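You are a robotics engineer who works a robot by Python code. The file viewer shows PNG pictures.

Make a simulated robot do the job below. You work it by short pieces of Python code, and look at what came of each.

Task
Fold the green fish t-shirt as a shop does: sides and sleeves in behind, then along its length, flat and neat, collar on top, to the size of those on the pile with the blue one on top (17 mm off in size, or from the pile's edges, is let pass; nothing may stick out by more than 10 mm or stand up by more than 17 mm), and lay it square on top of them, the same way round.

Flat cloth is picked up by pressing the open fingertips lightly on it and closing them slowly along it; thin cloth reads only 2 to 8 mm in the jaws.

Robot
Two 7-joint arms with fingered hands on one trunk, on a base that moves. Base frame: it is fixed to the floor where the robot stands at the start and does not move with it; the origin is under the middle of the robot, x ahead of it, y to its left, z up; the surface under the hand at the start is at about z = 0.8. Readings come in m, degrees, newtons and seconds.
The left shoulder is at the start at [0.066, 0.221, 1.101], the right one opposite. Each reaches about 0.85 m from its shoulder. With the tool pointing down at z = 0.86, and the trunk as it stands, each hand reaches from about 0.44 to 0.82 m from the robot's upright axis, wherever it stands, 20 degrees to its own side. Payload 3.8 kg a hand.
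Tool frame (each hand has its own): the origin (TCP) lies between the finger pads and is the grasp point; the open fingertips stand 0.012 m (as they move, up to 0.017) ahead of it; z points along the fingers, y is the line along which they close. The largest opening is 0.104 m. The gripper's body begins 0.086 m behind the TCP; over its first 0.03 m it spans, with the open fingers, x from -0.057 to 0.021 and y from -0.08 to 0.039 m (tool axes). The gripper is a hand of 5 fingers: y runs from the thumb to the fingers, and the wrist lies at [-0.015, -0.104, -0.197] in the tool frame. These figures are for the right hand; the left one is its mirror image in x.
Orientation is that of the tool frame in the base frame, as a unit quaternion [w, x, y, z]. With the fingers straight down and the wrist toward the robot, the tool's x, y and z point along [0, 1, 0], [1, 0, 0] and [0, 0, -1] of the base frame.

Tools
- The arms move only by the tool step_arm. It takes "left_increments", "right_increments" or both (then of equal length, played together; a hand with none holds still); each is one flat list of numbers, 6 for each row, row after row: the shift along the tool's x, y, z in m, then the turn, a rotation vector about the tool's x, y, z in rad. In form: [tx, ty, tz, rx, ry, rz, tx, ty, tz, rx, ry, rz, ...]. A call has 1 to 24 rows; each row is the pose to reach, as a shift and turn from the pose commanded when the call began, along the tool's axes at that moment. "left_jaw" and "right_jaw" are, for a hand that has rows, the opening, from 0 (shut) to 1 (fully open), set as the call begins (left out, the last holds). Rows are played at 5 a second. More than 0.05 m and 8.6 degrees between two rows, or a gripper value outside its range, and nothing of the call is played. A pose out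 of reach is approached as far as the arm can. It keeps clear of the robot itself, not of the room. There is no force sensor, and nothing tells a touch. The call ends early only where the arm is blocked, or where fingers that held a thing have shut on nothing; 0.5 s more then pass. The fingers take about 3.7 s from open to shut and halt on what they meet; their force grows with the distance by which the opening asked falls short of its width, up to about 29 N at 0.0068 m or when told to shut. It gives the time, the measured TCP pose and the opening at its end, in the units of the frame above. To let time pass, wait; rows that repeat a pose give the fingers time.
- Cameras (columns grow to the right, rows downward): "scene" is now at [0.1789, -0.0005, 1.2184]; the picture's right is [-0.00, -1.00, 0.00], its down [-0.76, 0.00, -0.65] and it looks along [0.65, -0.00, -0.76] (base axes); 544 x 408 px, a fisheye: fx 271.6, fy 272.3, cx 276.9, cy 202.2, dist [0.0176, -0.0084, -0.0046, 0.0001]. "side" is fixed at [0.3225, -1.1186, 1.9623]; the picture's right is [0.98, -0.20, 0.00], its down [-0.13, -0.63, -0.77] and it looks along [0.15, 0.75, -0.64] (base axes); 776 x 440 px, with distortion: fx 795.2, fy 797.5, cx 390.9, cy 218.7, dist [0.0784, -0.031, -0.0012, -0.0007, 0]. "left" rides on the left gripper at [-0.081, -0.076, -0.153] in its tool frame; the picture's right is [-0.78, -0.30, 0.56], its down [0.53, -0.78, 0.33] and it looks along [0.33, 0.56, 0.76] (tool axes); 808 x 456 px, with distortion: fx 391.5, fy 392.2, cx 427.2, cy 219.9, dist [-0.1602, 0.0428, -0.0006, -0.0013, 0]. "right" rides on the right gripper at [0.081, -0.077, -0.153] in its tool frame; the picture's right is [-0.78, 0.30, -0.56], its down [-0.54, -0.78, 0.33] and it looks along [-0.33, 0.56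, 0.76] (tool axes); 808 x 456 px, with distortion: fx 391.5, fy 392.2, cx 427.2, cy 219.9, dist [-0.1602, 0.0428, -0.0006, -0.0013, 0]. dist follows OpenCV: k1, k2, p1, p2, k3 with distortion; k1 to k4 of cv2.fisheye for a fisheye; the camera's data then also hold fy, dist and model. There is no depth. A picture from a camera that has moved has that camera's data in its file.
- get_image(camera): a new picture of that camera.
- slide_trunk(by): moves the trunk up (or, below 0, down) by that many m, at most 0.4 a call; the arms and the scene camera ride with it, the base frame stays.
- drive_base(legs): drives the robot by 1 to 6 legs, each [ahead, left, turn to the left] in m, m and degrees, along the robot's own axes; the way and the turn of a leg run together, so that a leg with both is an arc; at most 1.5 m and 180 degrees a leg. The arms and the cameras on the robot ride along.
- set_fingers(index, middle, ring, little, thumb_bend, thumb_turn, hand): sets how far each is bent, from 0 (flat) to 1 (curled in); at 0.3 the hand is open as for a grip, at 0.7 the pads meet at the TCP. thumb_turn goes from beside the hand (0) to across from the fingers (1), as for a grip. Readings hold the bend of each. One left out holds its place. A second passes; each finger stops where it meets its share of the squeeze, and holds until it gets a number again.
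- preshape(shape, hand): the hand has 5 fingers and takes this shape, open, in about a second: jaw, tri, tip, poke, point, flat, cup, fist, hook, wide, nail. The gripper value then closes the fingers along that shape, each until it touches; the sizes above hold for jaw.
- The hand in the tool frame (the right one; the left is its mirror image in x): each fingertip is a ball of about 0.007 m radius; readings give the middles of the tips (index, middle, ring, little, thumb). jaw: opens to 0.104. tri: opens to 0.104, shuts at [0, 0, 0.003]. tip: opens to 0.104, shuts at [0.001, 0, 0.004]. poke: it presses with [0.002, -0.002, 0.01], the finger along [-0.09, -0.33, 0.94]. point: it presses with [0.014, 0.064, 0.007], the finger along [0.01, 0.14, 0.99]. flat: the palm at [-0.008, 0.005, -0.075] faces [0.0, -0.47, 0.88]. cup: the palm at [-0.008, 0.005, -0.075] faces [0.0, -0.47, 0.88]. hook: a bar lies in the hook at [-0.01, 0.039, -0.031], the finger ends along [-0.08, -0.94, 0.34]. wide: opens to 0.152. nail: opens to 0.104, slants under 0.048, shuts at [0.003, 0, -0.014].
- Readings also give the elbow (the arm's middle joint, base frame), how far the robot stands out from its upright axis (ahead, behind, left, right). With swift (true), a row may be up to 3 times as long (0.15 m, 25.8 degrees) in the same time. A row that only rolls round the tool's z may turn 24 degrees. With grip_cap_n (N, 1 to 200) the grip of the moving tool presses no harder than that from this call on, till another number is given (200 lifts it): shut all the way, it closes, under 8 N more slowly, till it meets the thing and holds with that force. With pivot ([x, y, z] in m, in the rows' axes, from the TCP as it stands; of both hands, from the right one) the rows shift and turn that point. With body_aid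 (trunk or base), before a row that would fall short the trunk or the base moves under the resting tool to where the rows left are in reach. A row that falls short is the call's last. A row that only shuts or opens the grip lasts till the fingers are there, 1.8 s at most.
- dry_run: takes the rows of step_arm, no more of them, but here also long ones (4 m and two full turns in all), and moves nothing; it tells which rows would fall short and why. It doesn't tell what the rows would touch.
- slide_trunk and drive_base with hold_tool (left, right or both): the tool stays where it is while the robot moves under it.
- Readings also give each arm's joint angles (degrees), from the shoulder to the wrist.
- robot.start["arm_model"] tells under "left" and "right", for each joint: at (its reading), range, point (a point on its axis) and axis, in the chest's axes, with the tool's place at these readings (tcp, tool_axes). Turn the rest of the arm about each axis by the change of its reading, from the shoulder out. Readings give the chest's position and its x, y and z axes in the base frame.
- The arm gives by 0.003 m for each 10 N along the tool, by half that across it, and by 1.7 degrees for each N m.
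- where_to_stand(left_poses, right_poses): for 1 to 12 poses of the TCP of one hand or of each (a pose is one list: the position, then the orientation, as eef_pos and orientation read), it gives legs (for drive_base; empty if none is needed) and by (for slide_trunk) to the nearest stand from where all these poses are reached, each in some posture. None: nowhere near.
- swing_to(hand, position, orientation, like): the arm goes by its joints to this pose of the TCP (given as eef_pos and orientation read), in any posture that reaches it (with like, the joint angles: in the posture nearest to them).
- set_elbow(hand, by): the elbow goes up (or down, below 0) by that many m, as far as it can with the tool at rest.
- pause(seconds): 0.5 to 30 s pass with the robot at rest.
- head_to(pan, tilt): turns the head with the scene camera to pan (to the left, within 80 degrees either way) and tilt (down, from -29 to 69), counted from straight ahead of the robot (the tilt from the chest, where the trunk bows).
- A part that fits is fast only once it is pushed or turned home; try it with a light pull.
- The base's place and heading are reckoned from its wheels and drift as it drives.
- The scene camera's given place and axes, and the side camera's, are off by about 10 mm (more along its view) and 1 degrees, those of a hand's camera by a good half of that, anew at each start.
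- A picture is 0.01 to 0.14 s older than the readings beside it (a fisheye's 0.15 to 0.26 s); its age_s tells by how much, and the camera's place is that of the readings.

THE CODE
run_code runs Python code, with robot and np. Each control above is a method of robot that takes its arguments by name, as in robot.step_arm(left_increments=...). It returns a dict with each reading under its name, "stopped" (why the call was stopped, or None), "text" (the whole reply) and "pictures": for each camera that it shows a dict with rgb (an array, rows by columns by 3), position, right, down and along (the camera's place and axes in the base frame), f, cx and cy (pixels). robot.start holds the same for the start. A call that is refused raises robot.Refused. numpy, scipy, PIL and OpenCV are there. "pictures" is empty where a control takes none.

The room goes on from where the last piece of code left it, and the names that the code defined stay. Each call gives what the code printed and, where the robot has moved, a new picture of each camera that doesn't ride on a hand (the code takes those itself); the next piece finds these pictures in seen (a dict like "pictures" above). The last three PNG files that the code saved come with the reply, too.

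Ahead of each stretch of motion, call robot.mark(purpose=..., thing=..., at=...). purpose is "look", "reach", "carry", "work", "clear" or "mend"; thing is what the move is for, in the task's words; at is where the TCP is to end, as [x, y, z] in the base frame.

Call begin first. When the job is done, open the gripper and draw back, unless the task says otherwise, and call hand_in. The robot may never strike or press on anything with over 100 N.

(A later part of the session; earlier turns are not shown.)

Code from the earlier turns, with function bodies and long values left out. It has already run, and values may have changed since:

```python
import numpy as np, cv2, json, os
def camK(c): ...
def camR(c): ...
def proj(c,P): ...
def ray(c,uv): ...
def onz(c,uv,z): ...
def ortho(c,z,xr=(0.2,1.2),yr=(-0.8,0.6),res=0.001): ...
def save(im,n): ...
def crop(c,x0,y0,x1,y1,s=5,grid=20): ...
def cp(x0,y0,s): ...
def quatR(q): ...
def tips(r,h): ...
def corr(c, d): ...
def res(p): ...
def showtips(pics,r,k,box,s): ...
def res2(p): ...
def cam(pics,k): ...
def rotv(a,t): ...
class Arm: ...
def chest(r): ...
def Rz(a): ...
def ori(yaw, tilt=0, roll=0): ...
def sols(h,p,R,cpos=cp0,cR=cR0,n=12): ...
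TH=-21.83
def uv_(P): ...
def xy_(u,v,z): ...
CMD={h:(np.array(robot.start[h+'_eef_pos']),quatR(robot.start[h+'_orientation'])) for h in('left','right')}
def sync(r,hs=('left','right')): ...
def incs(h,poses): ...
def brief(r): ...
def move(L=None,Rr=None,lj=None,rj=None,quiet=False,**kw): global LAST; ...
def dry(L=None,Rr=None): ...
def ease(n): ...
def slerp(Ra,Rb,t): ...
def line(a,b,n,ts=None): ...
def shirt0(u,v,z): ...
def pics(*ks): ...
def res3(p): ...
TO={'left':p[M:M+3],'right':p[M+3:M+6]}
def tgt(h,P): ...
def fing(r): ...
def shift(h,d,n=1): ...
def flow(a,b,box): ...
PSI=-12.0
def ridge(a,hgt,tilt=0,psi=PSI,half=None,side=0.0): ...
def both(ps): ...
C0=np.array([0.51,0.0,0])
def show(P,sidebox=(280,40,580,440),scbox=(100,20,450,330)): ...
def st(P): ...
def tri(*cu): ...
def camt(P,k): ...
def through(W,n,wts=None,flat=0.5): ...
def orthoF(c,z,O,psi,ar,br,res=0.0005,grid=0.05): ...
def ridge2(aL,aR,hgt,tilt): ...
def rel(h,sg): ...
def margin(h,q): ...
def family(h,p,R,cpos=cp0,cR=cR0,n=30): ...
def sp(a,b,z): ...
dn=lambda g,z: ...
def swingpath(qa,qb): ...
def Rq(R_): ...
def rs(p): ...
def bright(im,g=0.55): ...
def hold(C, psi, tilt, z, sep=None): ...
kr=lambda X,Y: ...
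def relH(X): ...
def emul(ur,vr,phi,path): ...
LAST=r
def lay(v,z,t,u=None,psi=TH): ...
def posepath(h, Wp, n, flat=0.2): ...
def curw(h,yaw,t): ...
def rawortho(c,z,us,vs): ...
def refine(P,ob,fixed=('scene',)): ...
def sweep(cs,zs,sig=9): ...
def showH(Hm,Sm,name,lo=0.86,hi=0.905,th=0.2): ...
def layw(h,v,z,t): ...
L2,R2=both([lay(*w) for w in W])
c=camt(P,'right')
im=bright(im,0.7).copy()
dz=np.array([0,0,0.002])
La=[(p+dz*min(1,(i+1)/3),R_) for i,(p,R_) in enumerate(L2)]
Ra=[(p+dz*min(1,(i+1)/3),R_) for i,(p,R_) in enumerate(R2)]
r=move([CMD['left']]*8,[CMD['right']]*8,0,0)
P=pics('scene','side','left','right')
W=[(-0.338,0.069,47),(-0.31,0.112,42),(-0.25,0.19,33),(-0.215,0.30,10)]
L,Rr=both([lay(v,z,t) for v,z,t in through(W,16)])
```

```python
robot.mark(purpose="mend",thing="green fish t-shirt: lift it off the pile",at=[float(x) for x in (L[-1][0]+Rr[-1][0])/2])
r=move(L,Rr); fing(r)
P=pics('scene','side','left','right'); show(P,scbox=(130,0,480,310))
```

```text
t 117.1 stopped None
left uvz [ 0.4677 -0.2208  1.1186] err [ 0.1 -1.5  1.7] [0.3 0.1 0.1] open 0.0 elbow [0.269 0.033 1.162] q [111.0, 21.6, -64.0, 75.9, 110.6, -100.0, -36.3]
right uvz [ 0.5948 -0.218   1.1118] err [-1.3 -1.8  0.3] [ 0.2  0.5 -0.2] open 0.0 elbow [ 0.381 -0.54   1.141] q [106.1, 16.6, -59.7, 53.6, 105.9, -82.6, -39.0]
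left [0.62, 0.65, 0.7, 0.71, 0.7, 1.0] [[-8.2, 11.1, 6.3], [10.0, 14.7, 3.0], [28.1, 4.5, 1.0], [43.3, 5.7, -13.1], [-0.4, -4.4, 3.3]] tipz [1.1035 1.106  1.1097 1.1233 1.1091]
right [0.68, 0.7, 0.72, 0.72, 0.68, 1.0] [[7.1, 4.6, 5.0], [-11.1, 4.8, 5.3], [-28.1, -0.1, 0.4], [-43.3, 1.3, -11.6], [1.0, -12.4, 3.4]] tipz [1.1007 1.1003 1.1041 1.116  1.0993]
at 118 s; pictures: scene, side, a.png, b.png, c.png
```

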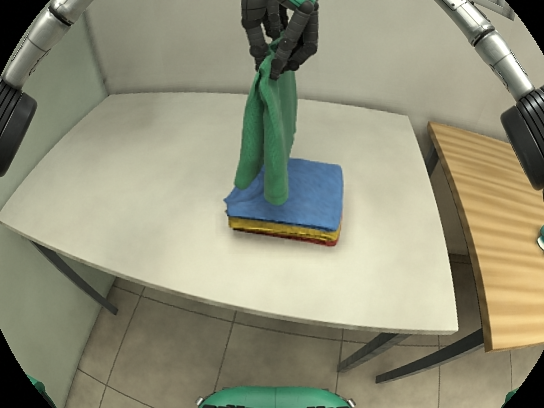

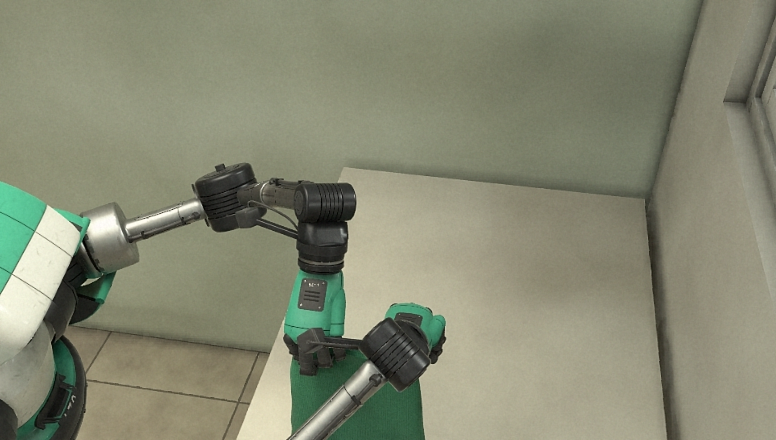

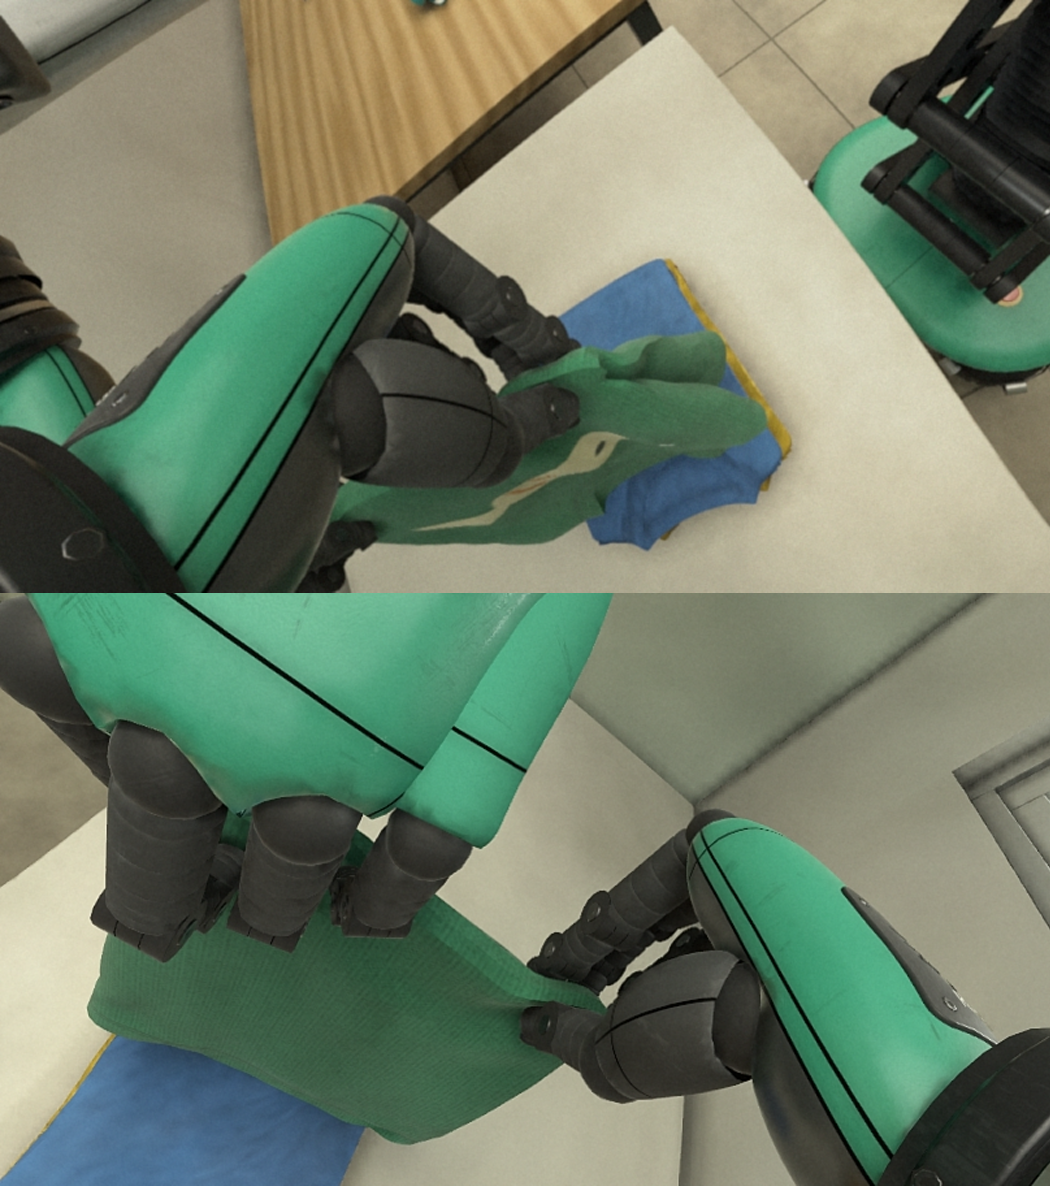

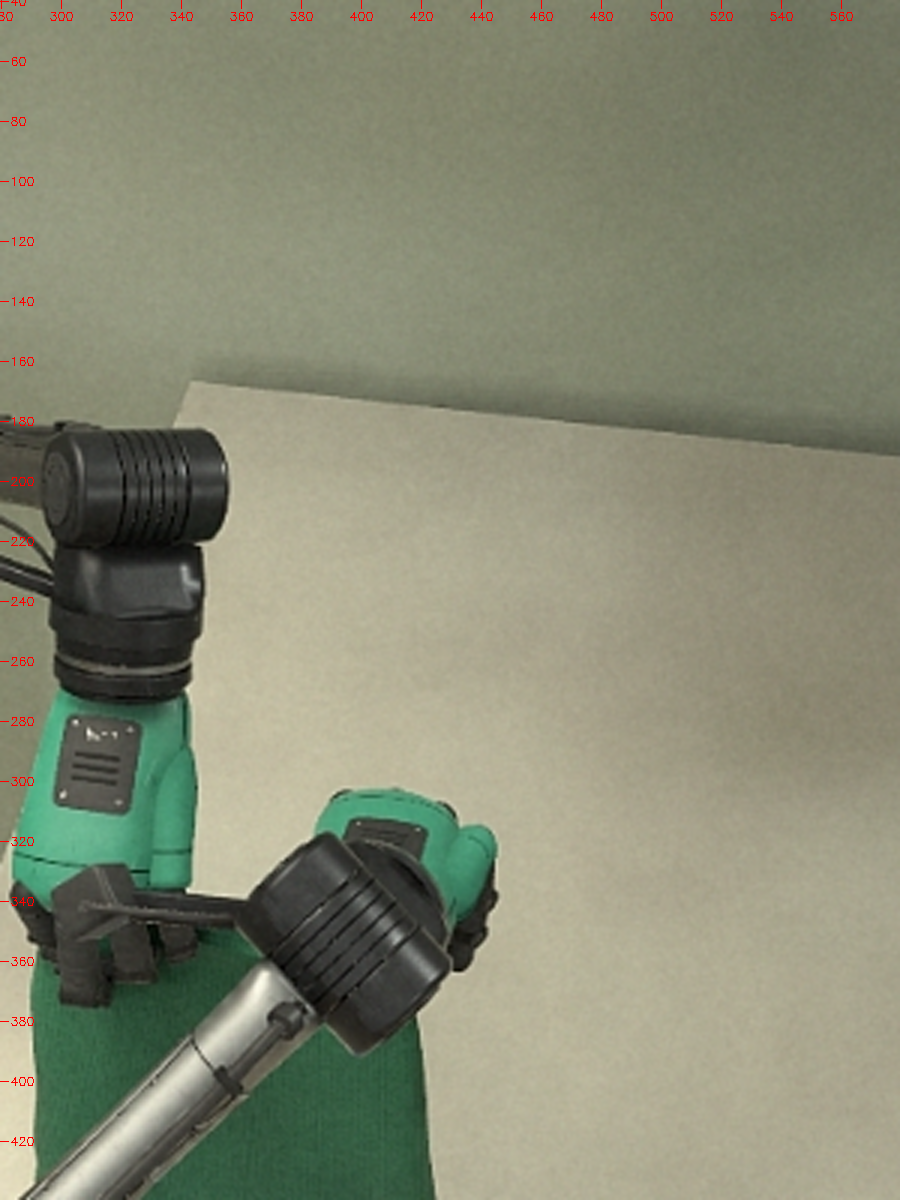

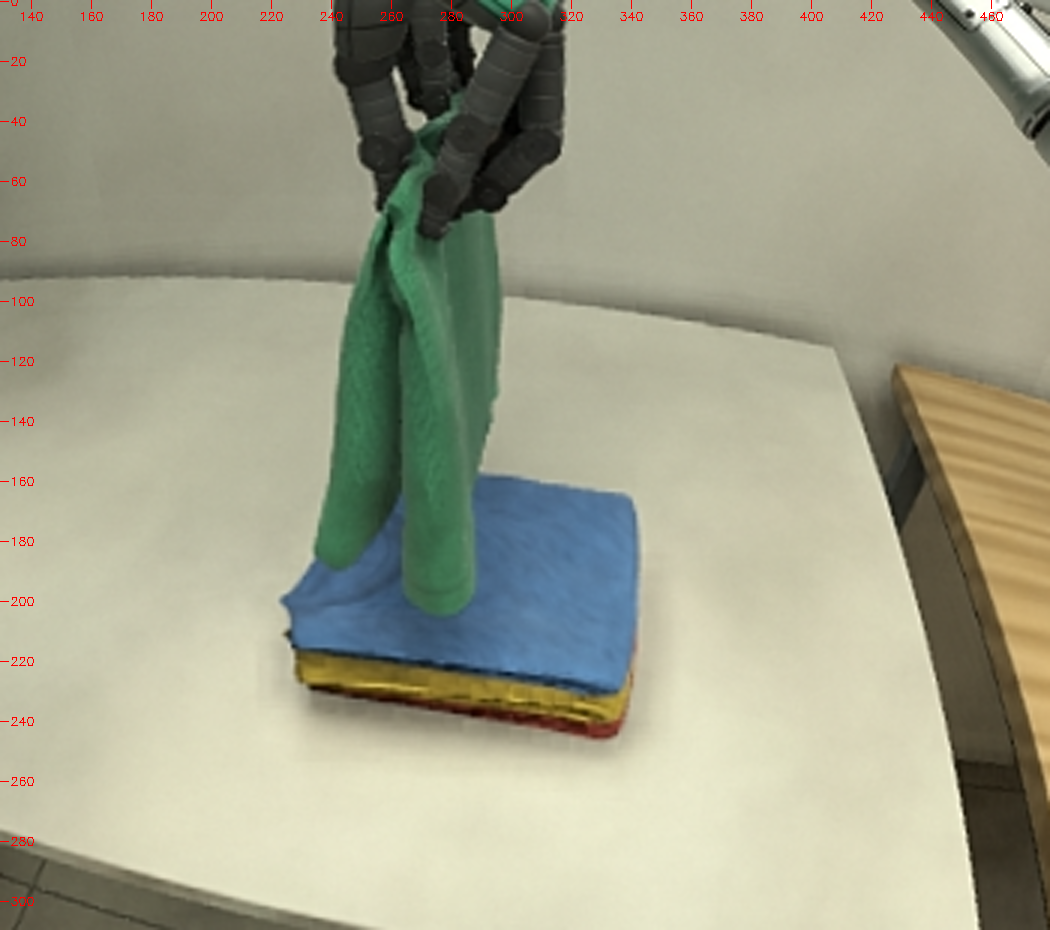

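```python
def base(r): return np.array(r['robot x, y, heading'],float)
def ride(b0,b1):
    Rd=Rz(b1[2]-b0[2])
    for h in('left','right'):
        p,R_=CMD[h]; CMD[h]=(Rd@(p-np.r_[b0[:2],0])+np.r_[b1[:2],0],Rd@R_); TO[h]=Rd@TO[h]
b0=base(LAST)
robot.mark(purpose="mend",thing="green fish t-shirt: carry it back to the clear part of the table",at=[0.55,0.0,1.115])
r=robot.drive_base(legs=[[0.102,0.309,11.7]]); LAST=r; b1=base(r); print(b0,b1); ride(b0,b1); brief(r); print(TO)
P=pics('scene','side','left','right'); show(P,scbox=(130,0,480,310))
for h in('left','right'): print(h,st(CMD[h][0]+TO[h]))
```

```text
[ -0.1306  -0.2926 -11.7   ] [-0.0051 -0.0002 -0.2   ]
t 120.7 stopped None
left uvz [0.4479 0.1971 1.1177] err [4.5 3.5 0.8] [ 0.2  0.2 -0. ] open 0.0 elbow [0.203 0.404 1.162] q [110.9, 21.5, -63.9, 75.9, 110.6, -100.1, -36.4]
right uvz [0.5723 0.2259 1.1118] err [3.8 3.5 0.3] [ 0.1  0.4 -0.1] open 0.0 elbow [ 0.427 -0.134  1.141] q [106.1, 16.6, -59.7, 53.7, 105.8, -82.6, -39.0]
{'left': array([-0.00195483,  0.00042265, -0.002     ]), 'right': array([0.00258266, 0.00494312, 0.00246316])}
left [-0.0295  0.0073  0.3149]
right [0.1022 0.02   0.3139]
at 123 s; pictures: scene, side, a.png, b.png, c.png
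```

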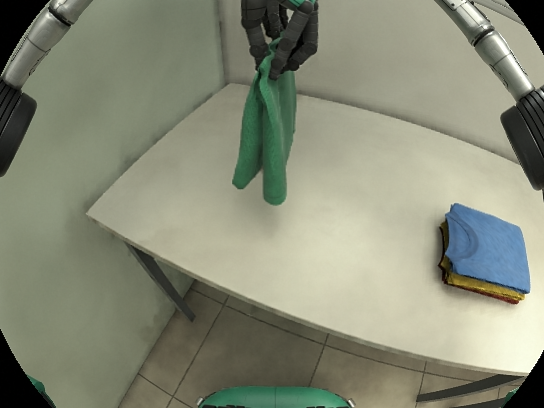

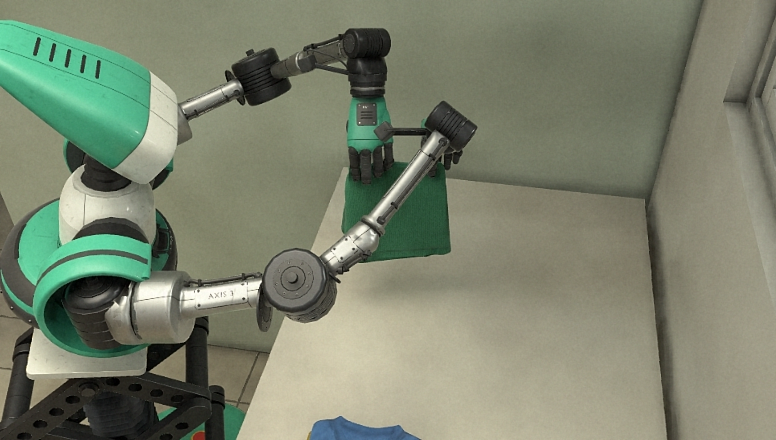

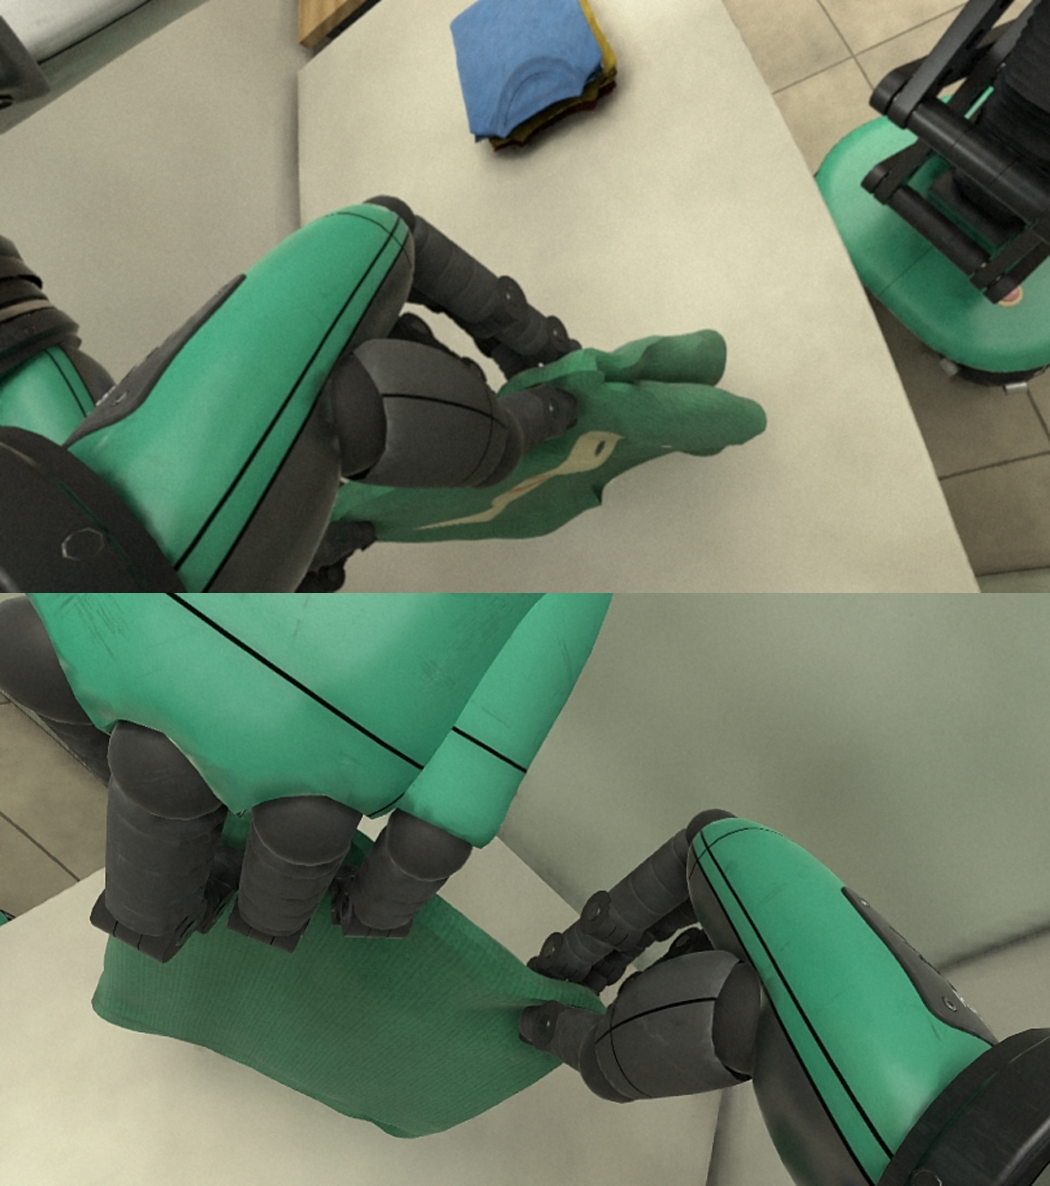

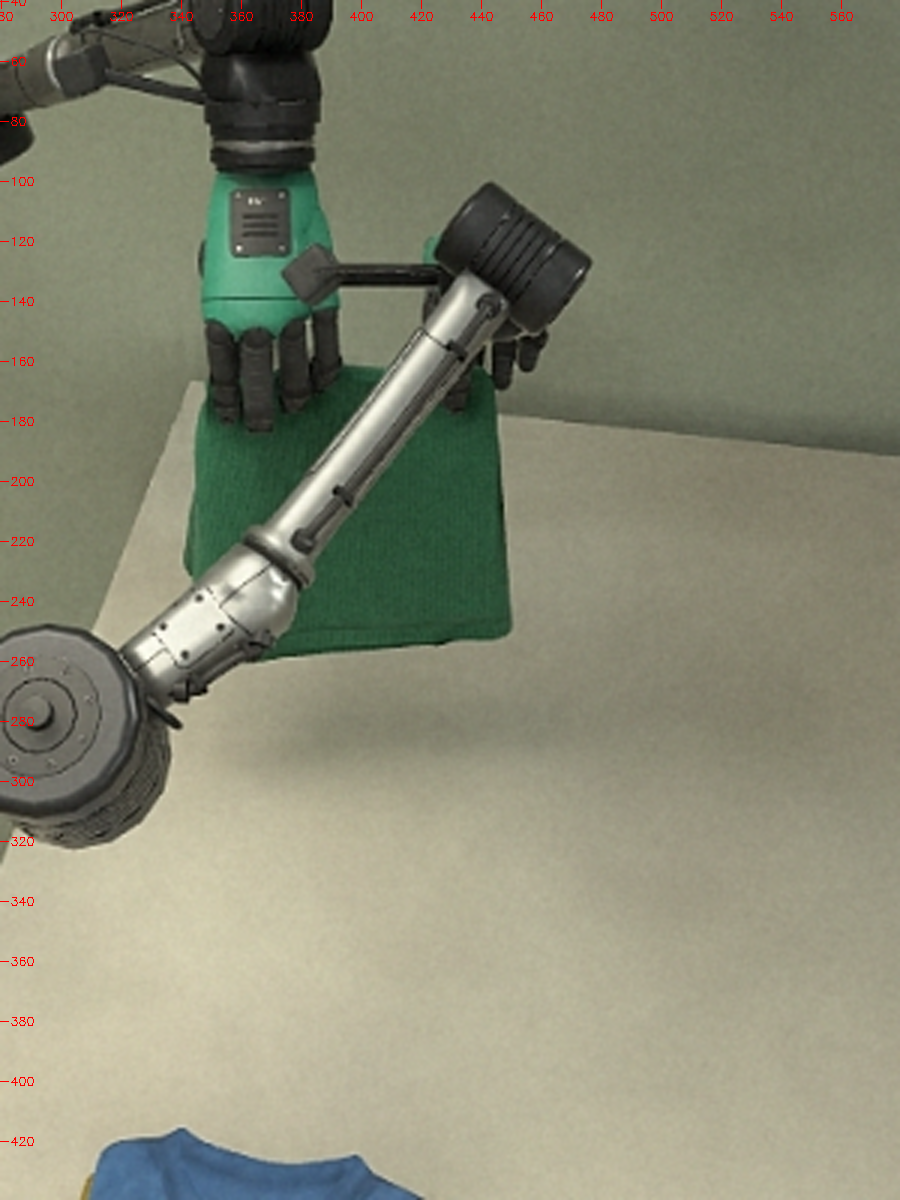

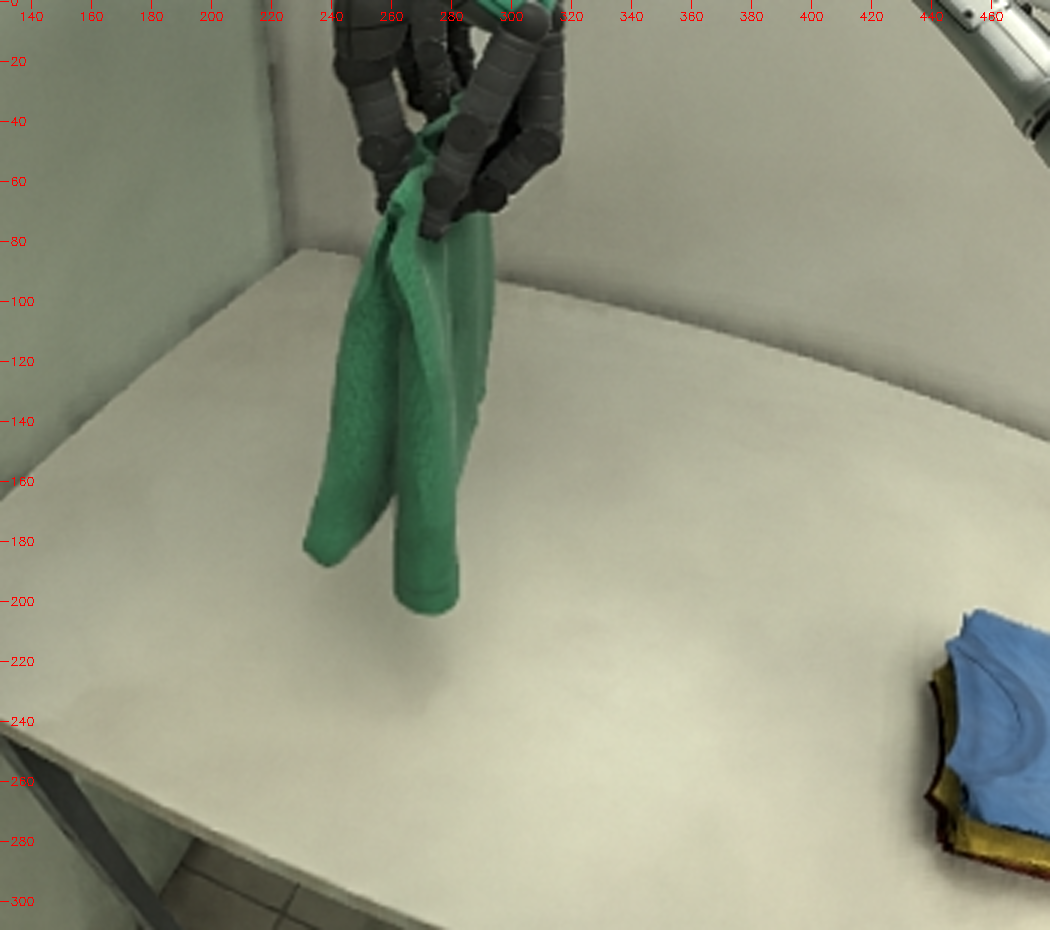

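```python
g=robot.get_image(camera='scene'); print([k for k in g]); 
if 'left_eef_pos' in g: brief(g); print(base(g))
P=pics('scene','side','left','right')
C={k:camt(P,k) for k in P}
save(np.vstack([crop(bright(P['left']['rgb'],0.7),400,230,620,440,4),crop(bright(P['right']['rgb'],0.7),60,240,280+220,440,2)]),'a.png')
save(crop(bright(P['side']['rgb'],0.7),330,150,470,280,6),'b.png'); save(crop(bright(P['scene']['rgb'],0.7),210,50,320,220,6),'c.png')
```

```text
['stopped', 'text', 'taken', 'pictures']
at 123 s; pictures: a.png, b.png, c.png
```

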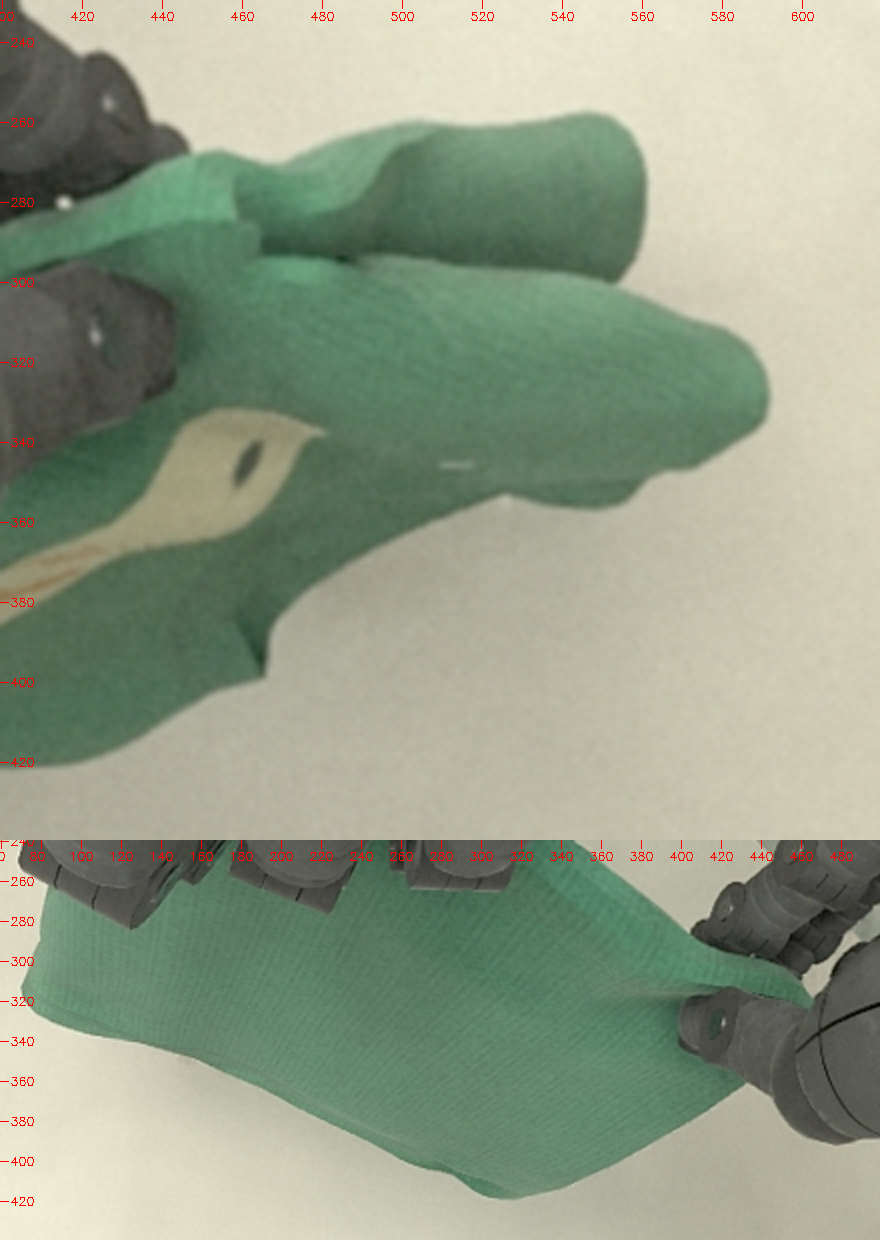

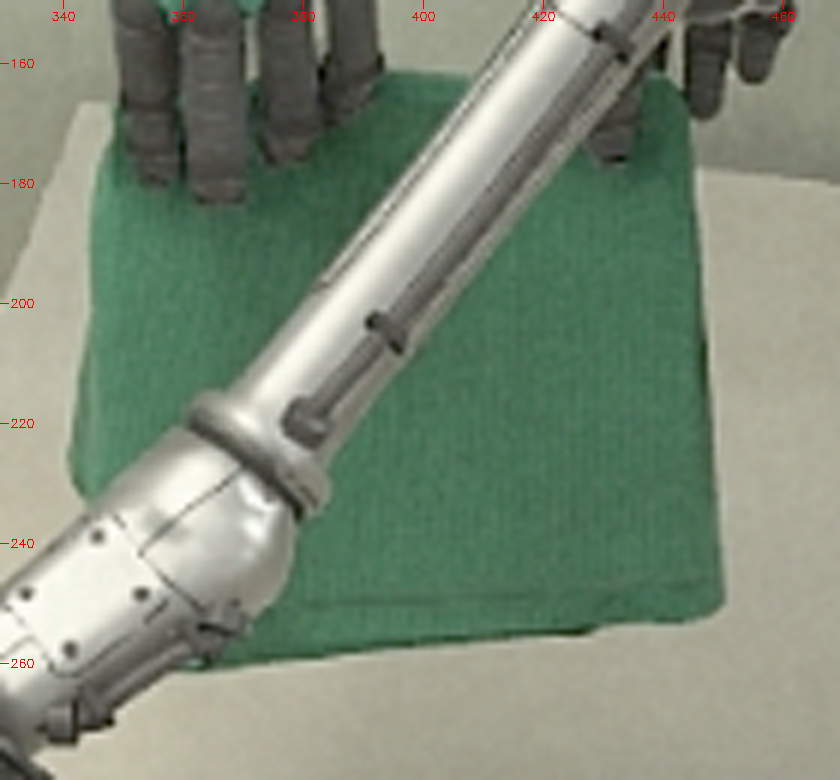

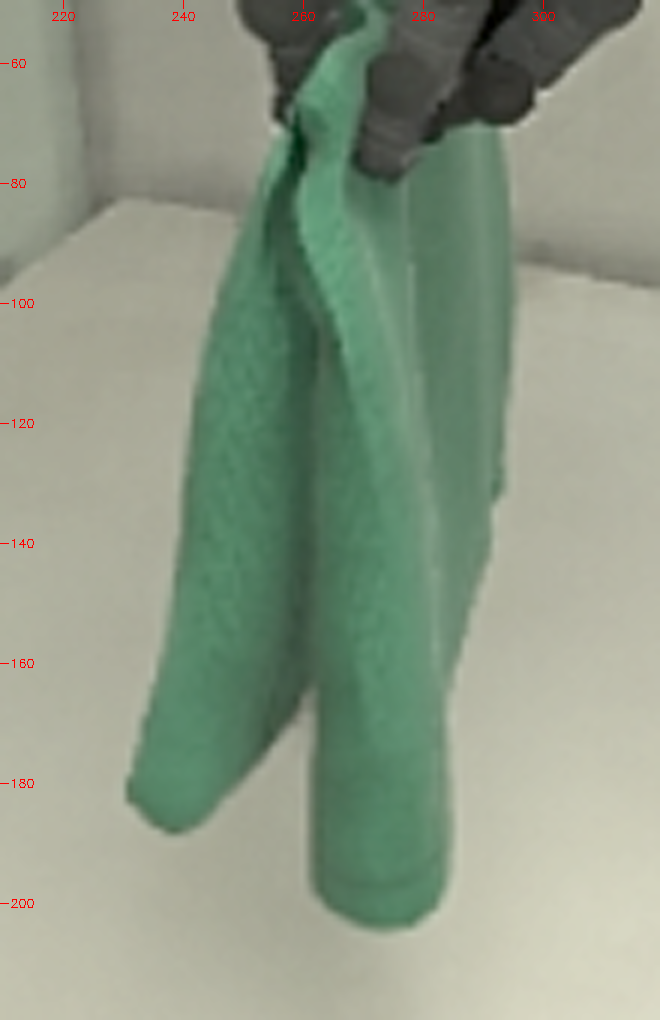

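```python
for n,ob in {'hem near':[('scene',(274,204.5)),('left',(561,276))],'shoulder near':[('scene',(239,188)),('left',(591,327))],'hem far':[('side',(447,252)),('right',(318,418))]}.items():
    X,e=tri(*[(C[k],uv) for k,uv in ob]); print(n,st(X),round(e,4))
for z in (0.88,0.89,0.90,0.91): print(z,st(onz(C['left'],np.array([[465.5,398.5],[556,356]]),z)).tolist())
print(P['left']['position'],LAST['left_eef_pos'],np.array(LAST['left_eef_pos'])+quatR(LAST['left_orientation'])@[-0.081,-0.076,-0.153], CMD['left'][0]+CMD['left'][1]@[-0.081,-0.076,-0.153])
print(P['scene']['position'],robot.start['pictures']['scene']['position'])
print(LAST['text'][-700:])
```

```text
hem near [-0.0562 -0.0024  0.1053] 0.0046
shoulder near [-0.0622  0.0502  0.1368] 0.0045
hem far [ 0.1382 -0.0009  0.1303] 0.0002
0.88 [[0.0943, 0.067, 0.08], [-0.014, 0.0648, 0.08]]
0.89 [[0.0893, 0.0666, 0.09], [-0.0163, 0.0645, 0.09]]
0.9 [[0.0842, 0.0663, 0.1], [-0.0187, 0.0642, 0.1]]
0.91 [[0.0791, 0.0659, 0.11], [-0.021, 0.0639, 0.11]]
[0.4184 0.0765 1.283 ] [0.4891, 0.0164, 1.1177] [0.4186641  0.07799247 1.28198984] [0.41358284 0.07490268 1.28079143]
[ 0.177  -0.0033  1.2194] [ 1.7890e-01 -5.0000e-04  1.2184e+00]
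.6153, -0.0031, 1.1118]
right_orientation: [0.004, 0.091, 0.992, 0.087]
right_opening: 0.0
right_shape: jaw
right_bend: [0.68, 0.7, 0.72, 0.72, 0.68, 1.0]
right_fingertips: [[0.0071, 0.0046, 0.005], [-0.0111, 0.0048, 0.0053], [-0.0281, -0.0001, 0.0004], [-0.0433, 0.0013, -0.0116], [0.001, -0.0124, 0.0034]]
right_joint angles: [106.1, 16.6, -59.7, 53.7, 105.8, -82.6, -39.0]
right_elbow: [0.3471, -0.283, 1.141]
trunk travel left (down, up): [-0.184, 0.272]
robot x, y, heading: [-0.0051, -0.0002, -0.2]
stands out: [0.68, 0.32, 0.38, 0.36]
chest position: [0.0248, -0.0013, 1.1089]
chest axes: [[0.9809, -0.003, -0.1943], [0.0029, 1.0, -0.001], [0.1943, 0.0005, 0.9809]]
head pan, tilt: [0.1, 37.9]
at 123 s; pictures: none, as the robot has not moved
```

```python
for h,e in(('left',[0.1,-1.5,1.7]),('right',[-1.3,-1.8,0.3])):
    CMD[h]=(np.array(LAST[h+'_eef_pos'])-Rz(11.5)@np.array(e)*1e-3,CMD[h][1])
mid=st((CMD['left'][0]+TO['left']+CMD['right'][0]+TO['right'])/2); print(mid)
def tent(a,b,h,t,psi=PSI): return hold(sp(a,b,0),psi,t,h)
W=[(mid[0],mid[1],0.30,10,TH+11.5),(0.008,0.012,0.225,3,PSI),(0.012,0.02,0.192,0,PSI),(0.045,0.034,0.172,0,PSI),(0.085,0.036,0.156,0,PSI),(0.115,0.036,0.136,0,PSI)]
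L,Rr=both([tent(*w) for w in through(W,20,wts=3)])
print(st(L[0][0]),st(CMD['left'][0]),st(Rr[0][0]),st(CMD['right'][0]))
d=dry(L,Rr)
if 'short' not in d['text']:
    robot.mark(purpose="mend",thing="green fish t-shirt: lay it out flat on the table again",at=[float(x) for x in sp(0.135,0.036,0.83)])
    r=move(L,Rr)
    P=pics('scene','side','left','right'); show(P,scbox=(130,20,450,310))
```

```text
[0.0395 0.0197 0.314 ]
[-0.0291  0.0119  0.3111] [-0.0245  0.013   0.316 ] [0.0991 0.0187 0.3055] [0.1041 0.021  0.3115]
right hand would fall short: row 19, 20 (row 19: the arm is stretched; short by 0.008 m and 0.0 degrees; the last pose is in reach with the trunk moved by -0.05 m; with body_aid the robot looks for a place from which the rows are in reach)
left fingertips at the last pose, as now bent (base frame): [[0.556, 0.009, 0.949], [0.573, 0.001, 0.952], [0.592, 0.007, 0.954], [0.607, 0.004, 0.968], [0.568, 0.023, 0.952]]
right fingertips at the last pose, as now bent (base frame): [[0.685, 0.001, 0.941], [0.702, -0.003, 0.941], [0.718, -0.012, 0.946], [0.733, -0.014, 0.958], [0.687, -0.017, 0.942]]
at 123 s; pictures: scene, side
```

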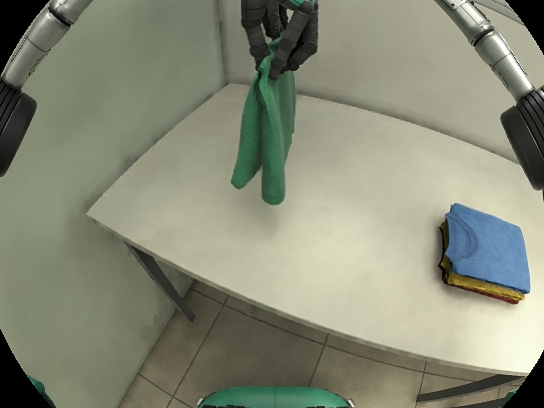

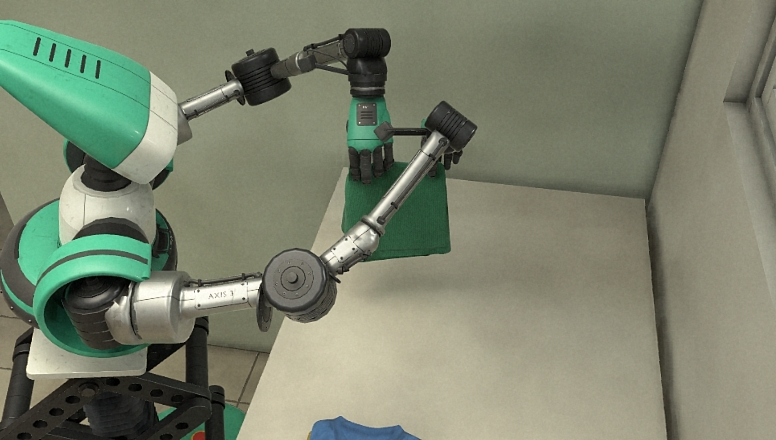

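```python
W=[(mid[0],mid[1],0.30,10,TH+11.5),(-0.022,-0.018,0.225,3,PSI),(-0.02,-0.012,0.192,0,PSI),(0.012,0.002,0.172,0,PSI),(0.05,0.004,0.156,0,PSI),(0.08,0.004,0.136,0,PSI)]
L,Rr=both([tent(*w) for w in through(W,21,wts=3)])
d=dry(L,Rr)
L9,R9=both([tent(*w) for w in W[1:]+[(0.092,0.004,0.1,0,PSI),(0.092,0.004,0.05,0,PSI),(0.092,0.004,0.015,0,PSI)]]); d2=dry(L9,R9)
```

```text
every row is in reach
left fingertips at the last pose, as now bent (base frame): [[0.515, -0.015, 0.949], [0.532, -0.023, 0.952], [0.551, -0.017, 0.954], [0.566, -0.02, 0.968], [0.527, -0.001, 0.952]]
right fingertips at the last pose, as now bent (base frame): [[0.644, -0.023, 0.942], [0.661, -0.027, 0.942], [0.677, -0.036, 0.946], [0.692, -0.038, 0.958], [0.646, -0.041, 0.943]]
every row is in reach
left fingertips at the last pose, as now bent (base frame): [[0.526, -0.017, 0.828], [0.543, -0.025, 0.831], [0.563, -0.019, 0.833], [0.578, -0.022, 0.847], [0.539, -0.003, 0.831]]
right fingertips at the last pose, as now bent (base frame): [[0.655, -0.026, 0.821], [0.672, -0.029, 0.82], [0.688, -0.038, 0.825], [0.703, -0.04, 0.837], [0.657, -0.043, 0.822]]
at 123 s; pictures: scene, side
```

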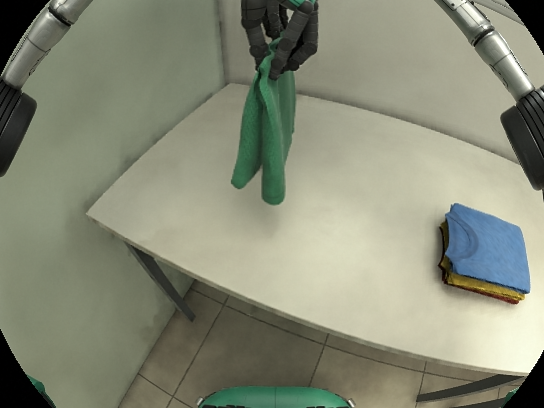

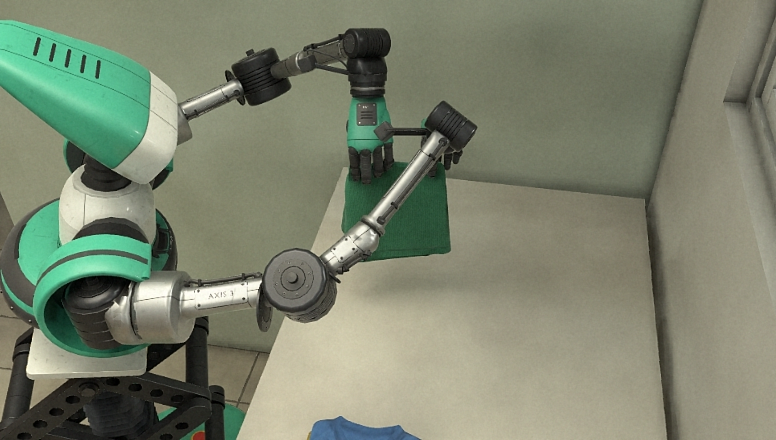

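```python
robot.mark(purpose="mend",thing="green fish t-shirt: lay it out flat on the table again",at=[float(x) for x in sp(0.092,0.004,0.83)])
r=move(L,Rr)
P=pics('scene','side','left','right'); show(P,scbox=(130,20,450,310))
```

```text
t 128.3 stopped None
left uvz [0.4897 0.1894 0.9557] err [-0.5 -2.5  2. ] [ 0.1  0.1 -0. ] open 0.0 elbow [0.196 0.42  1.064] q [91.1, 25.2, -66.3, 79.3, 105.3, -83.0, -49.1]
right uvz [0.6141 0.2142 0.9463] err [-2.3 -2.5 -0.4] [ 0.   0.3 -0.2] open 0.0 elbow [ 0.428 -0.124  1.081] q [94.8, 14.8, -65.4, 48.9, 97.1, -77.6, -47.3]
at 128 s; pictures: scene, side, a.png, b.png, c.png
```

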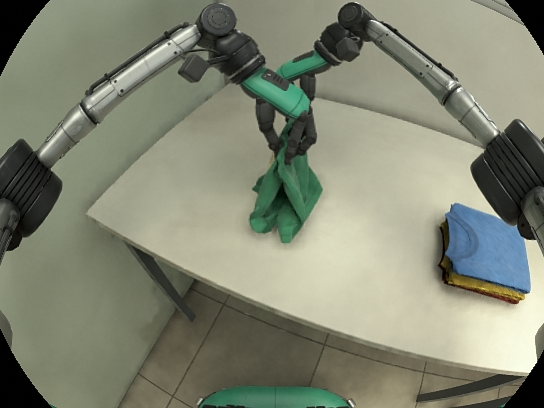

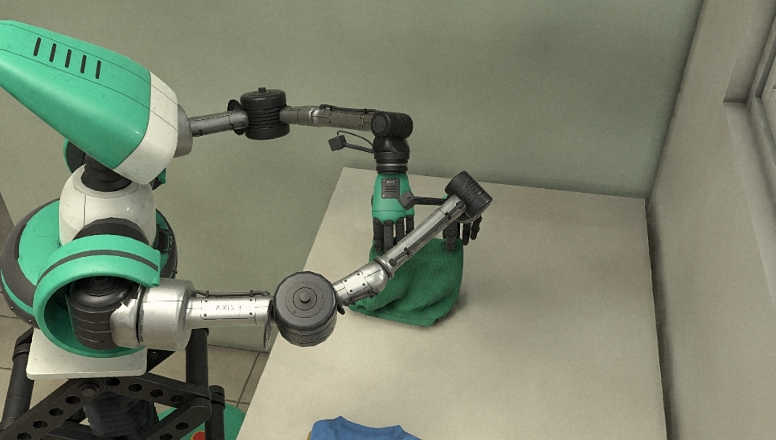

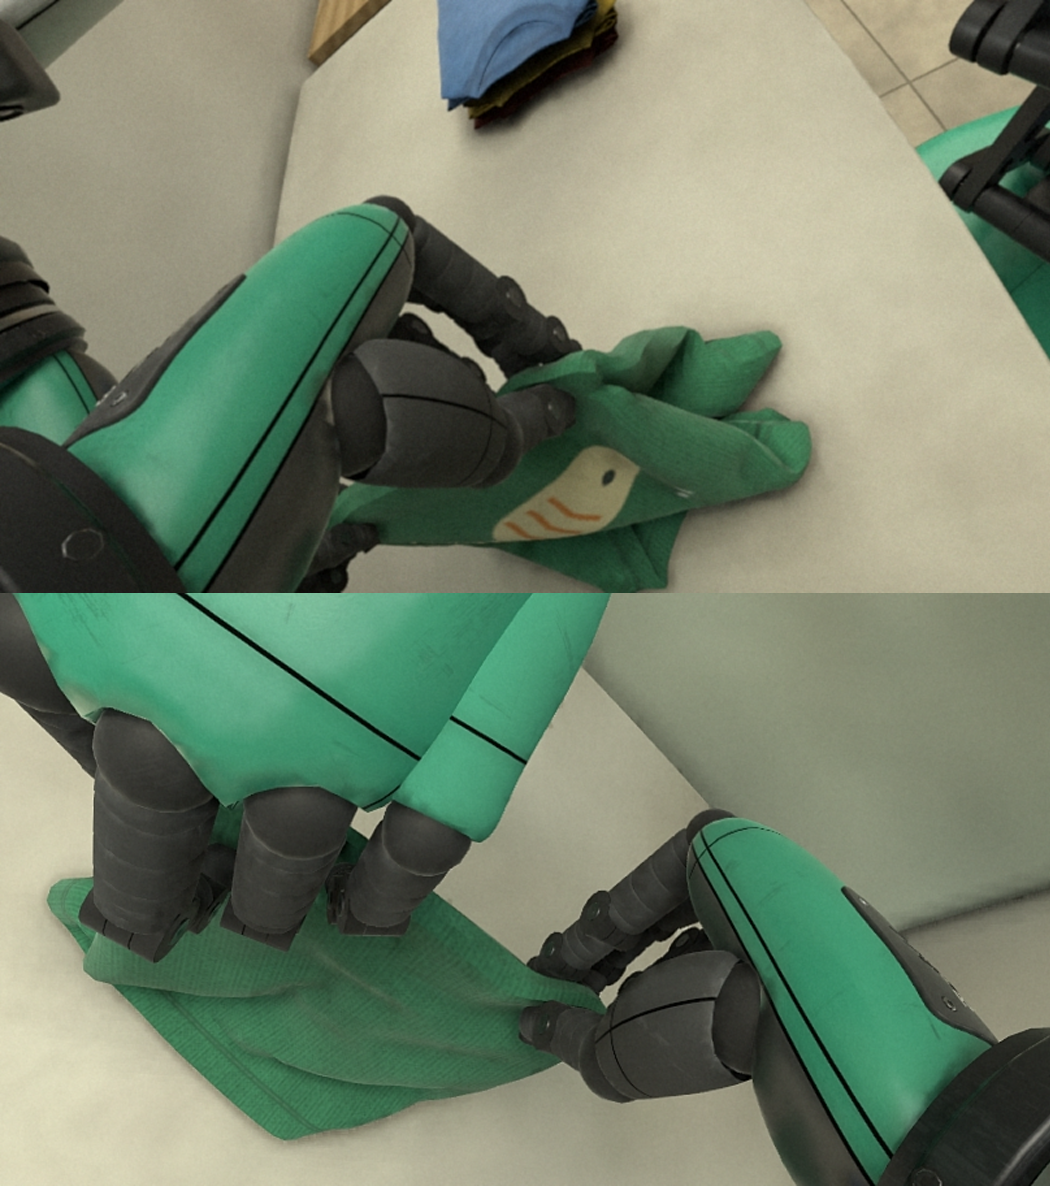

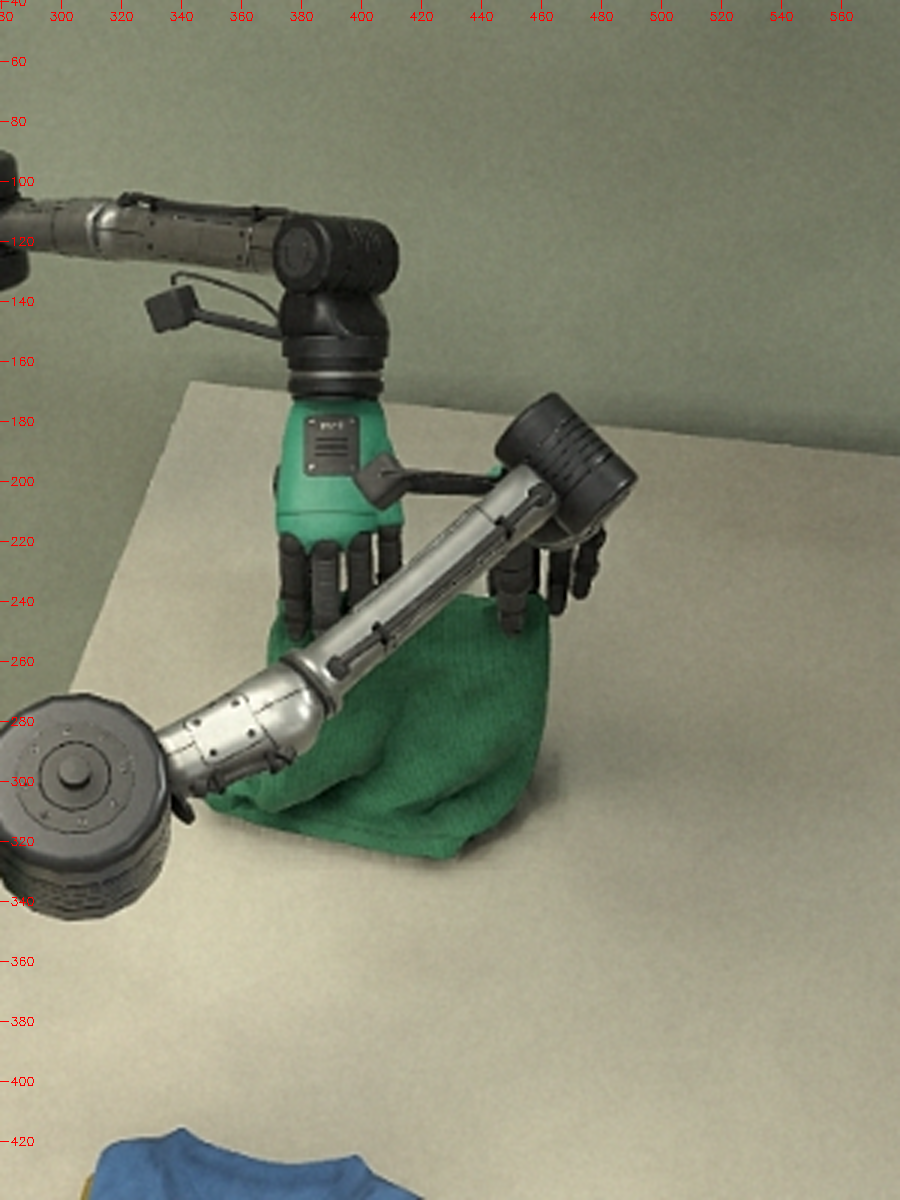

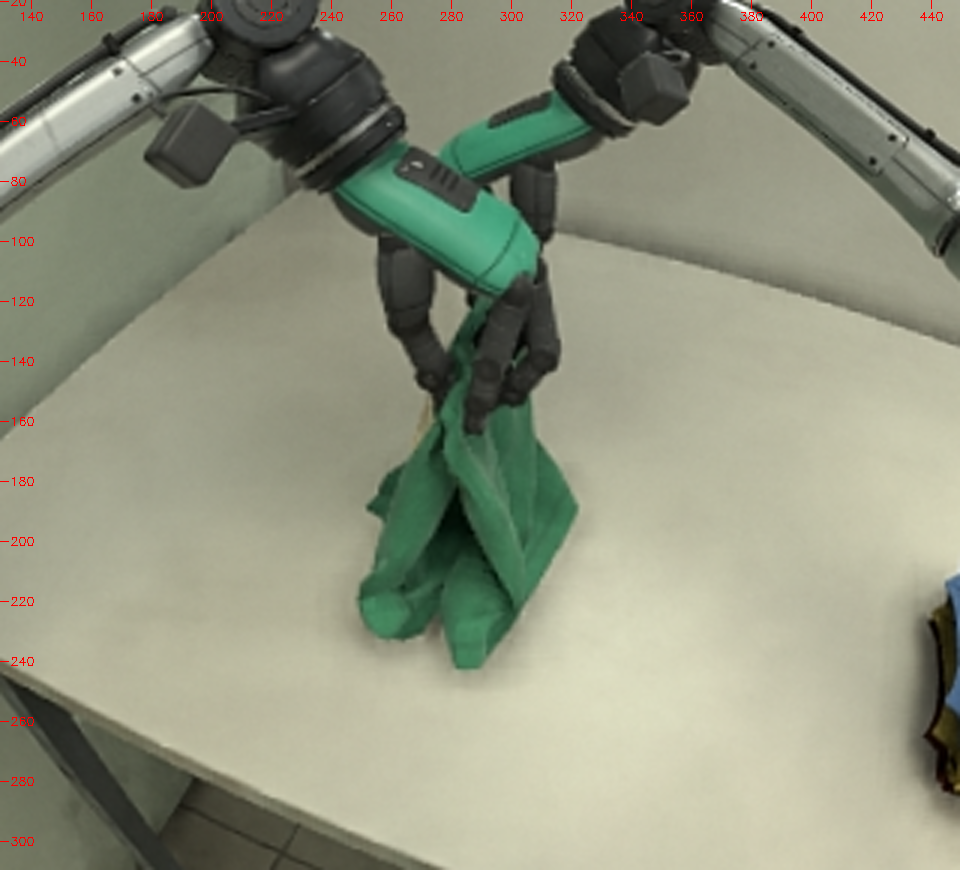

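```python
C={k:camt(P,k) for k in P}
ims=[bright(orthoF(C[k],0.805,C0,PSI,(-0.12,0.2),(-0.15,0.17),res=0.0006),0.7) for k in('left','right','side','scene')]
save(np.vstack([np.hstack(ims[:2]),np.hstack(ims[2:])]),'a.png')
```

```text
at 128 s; pictures: a.png
```

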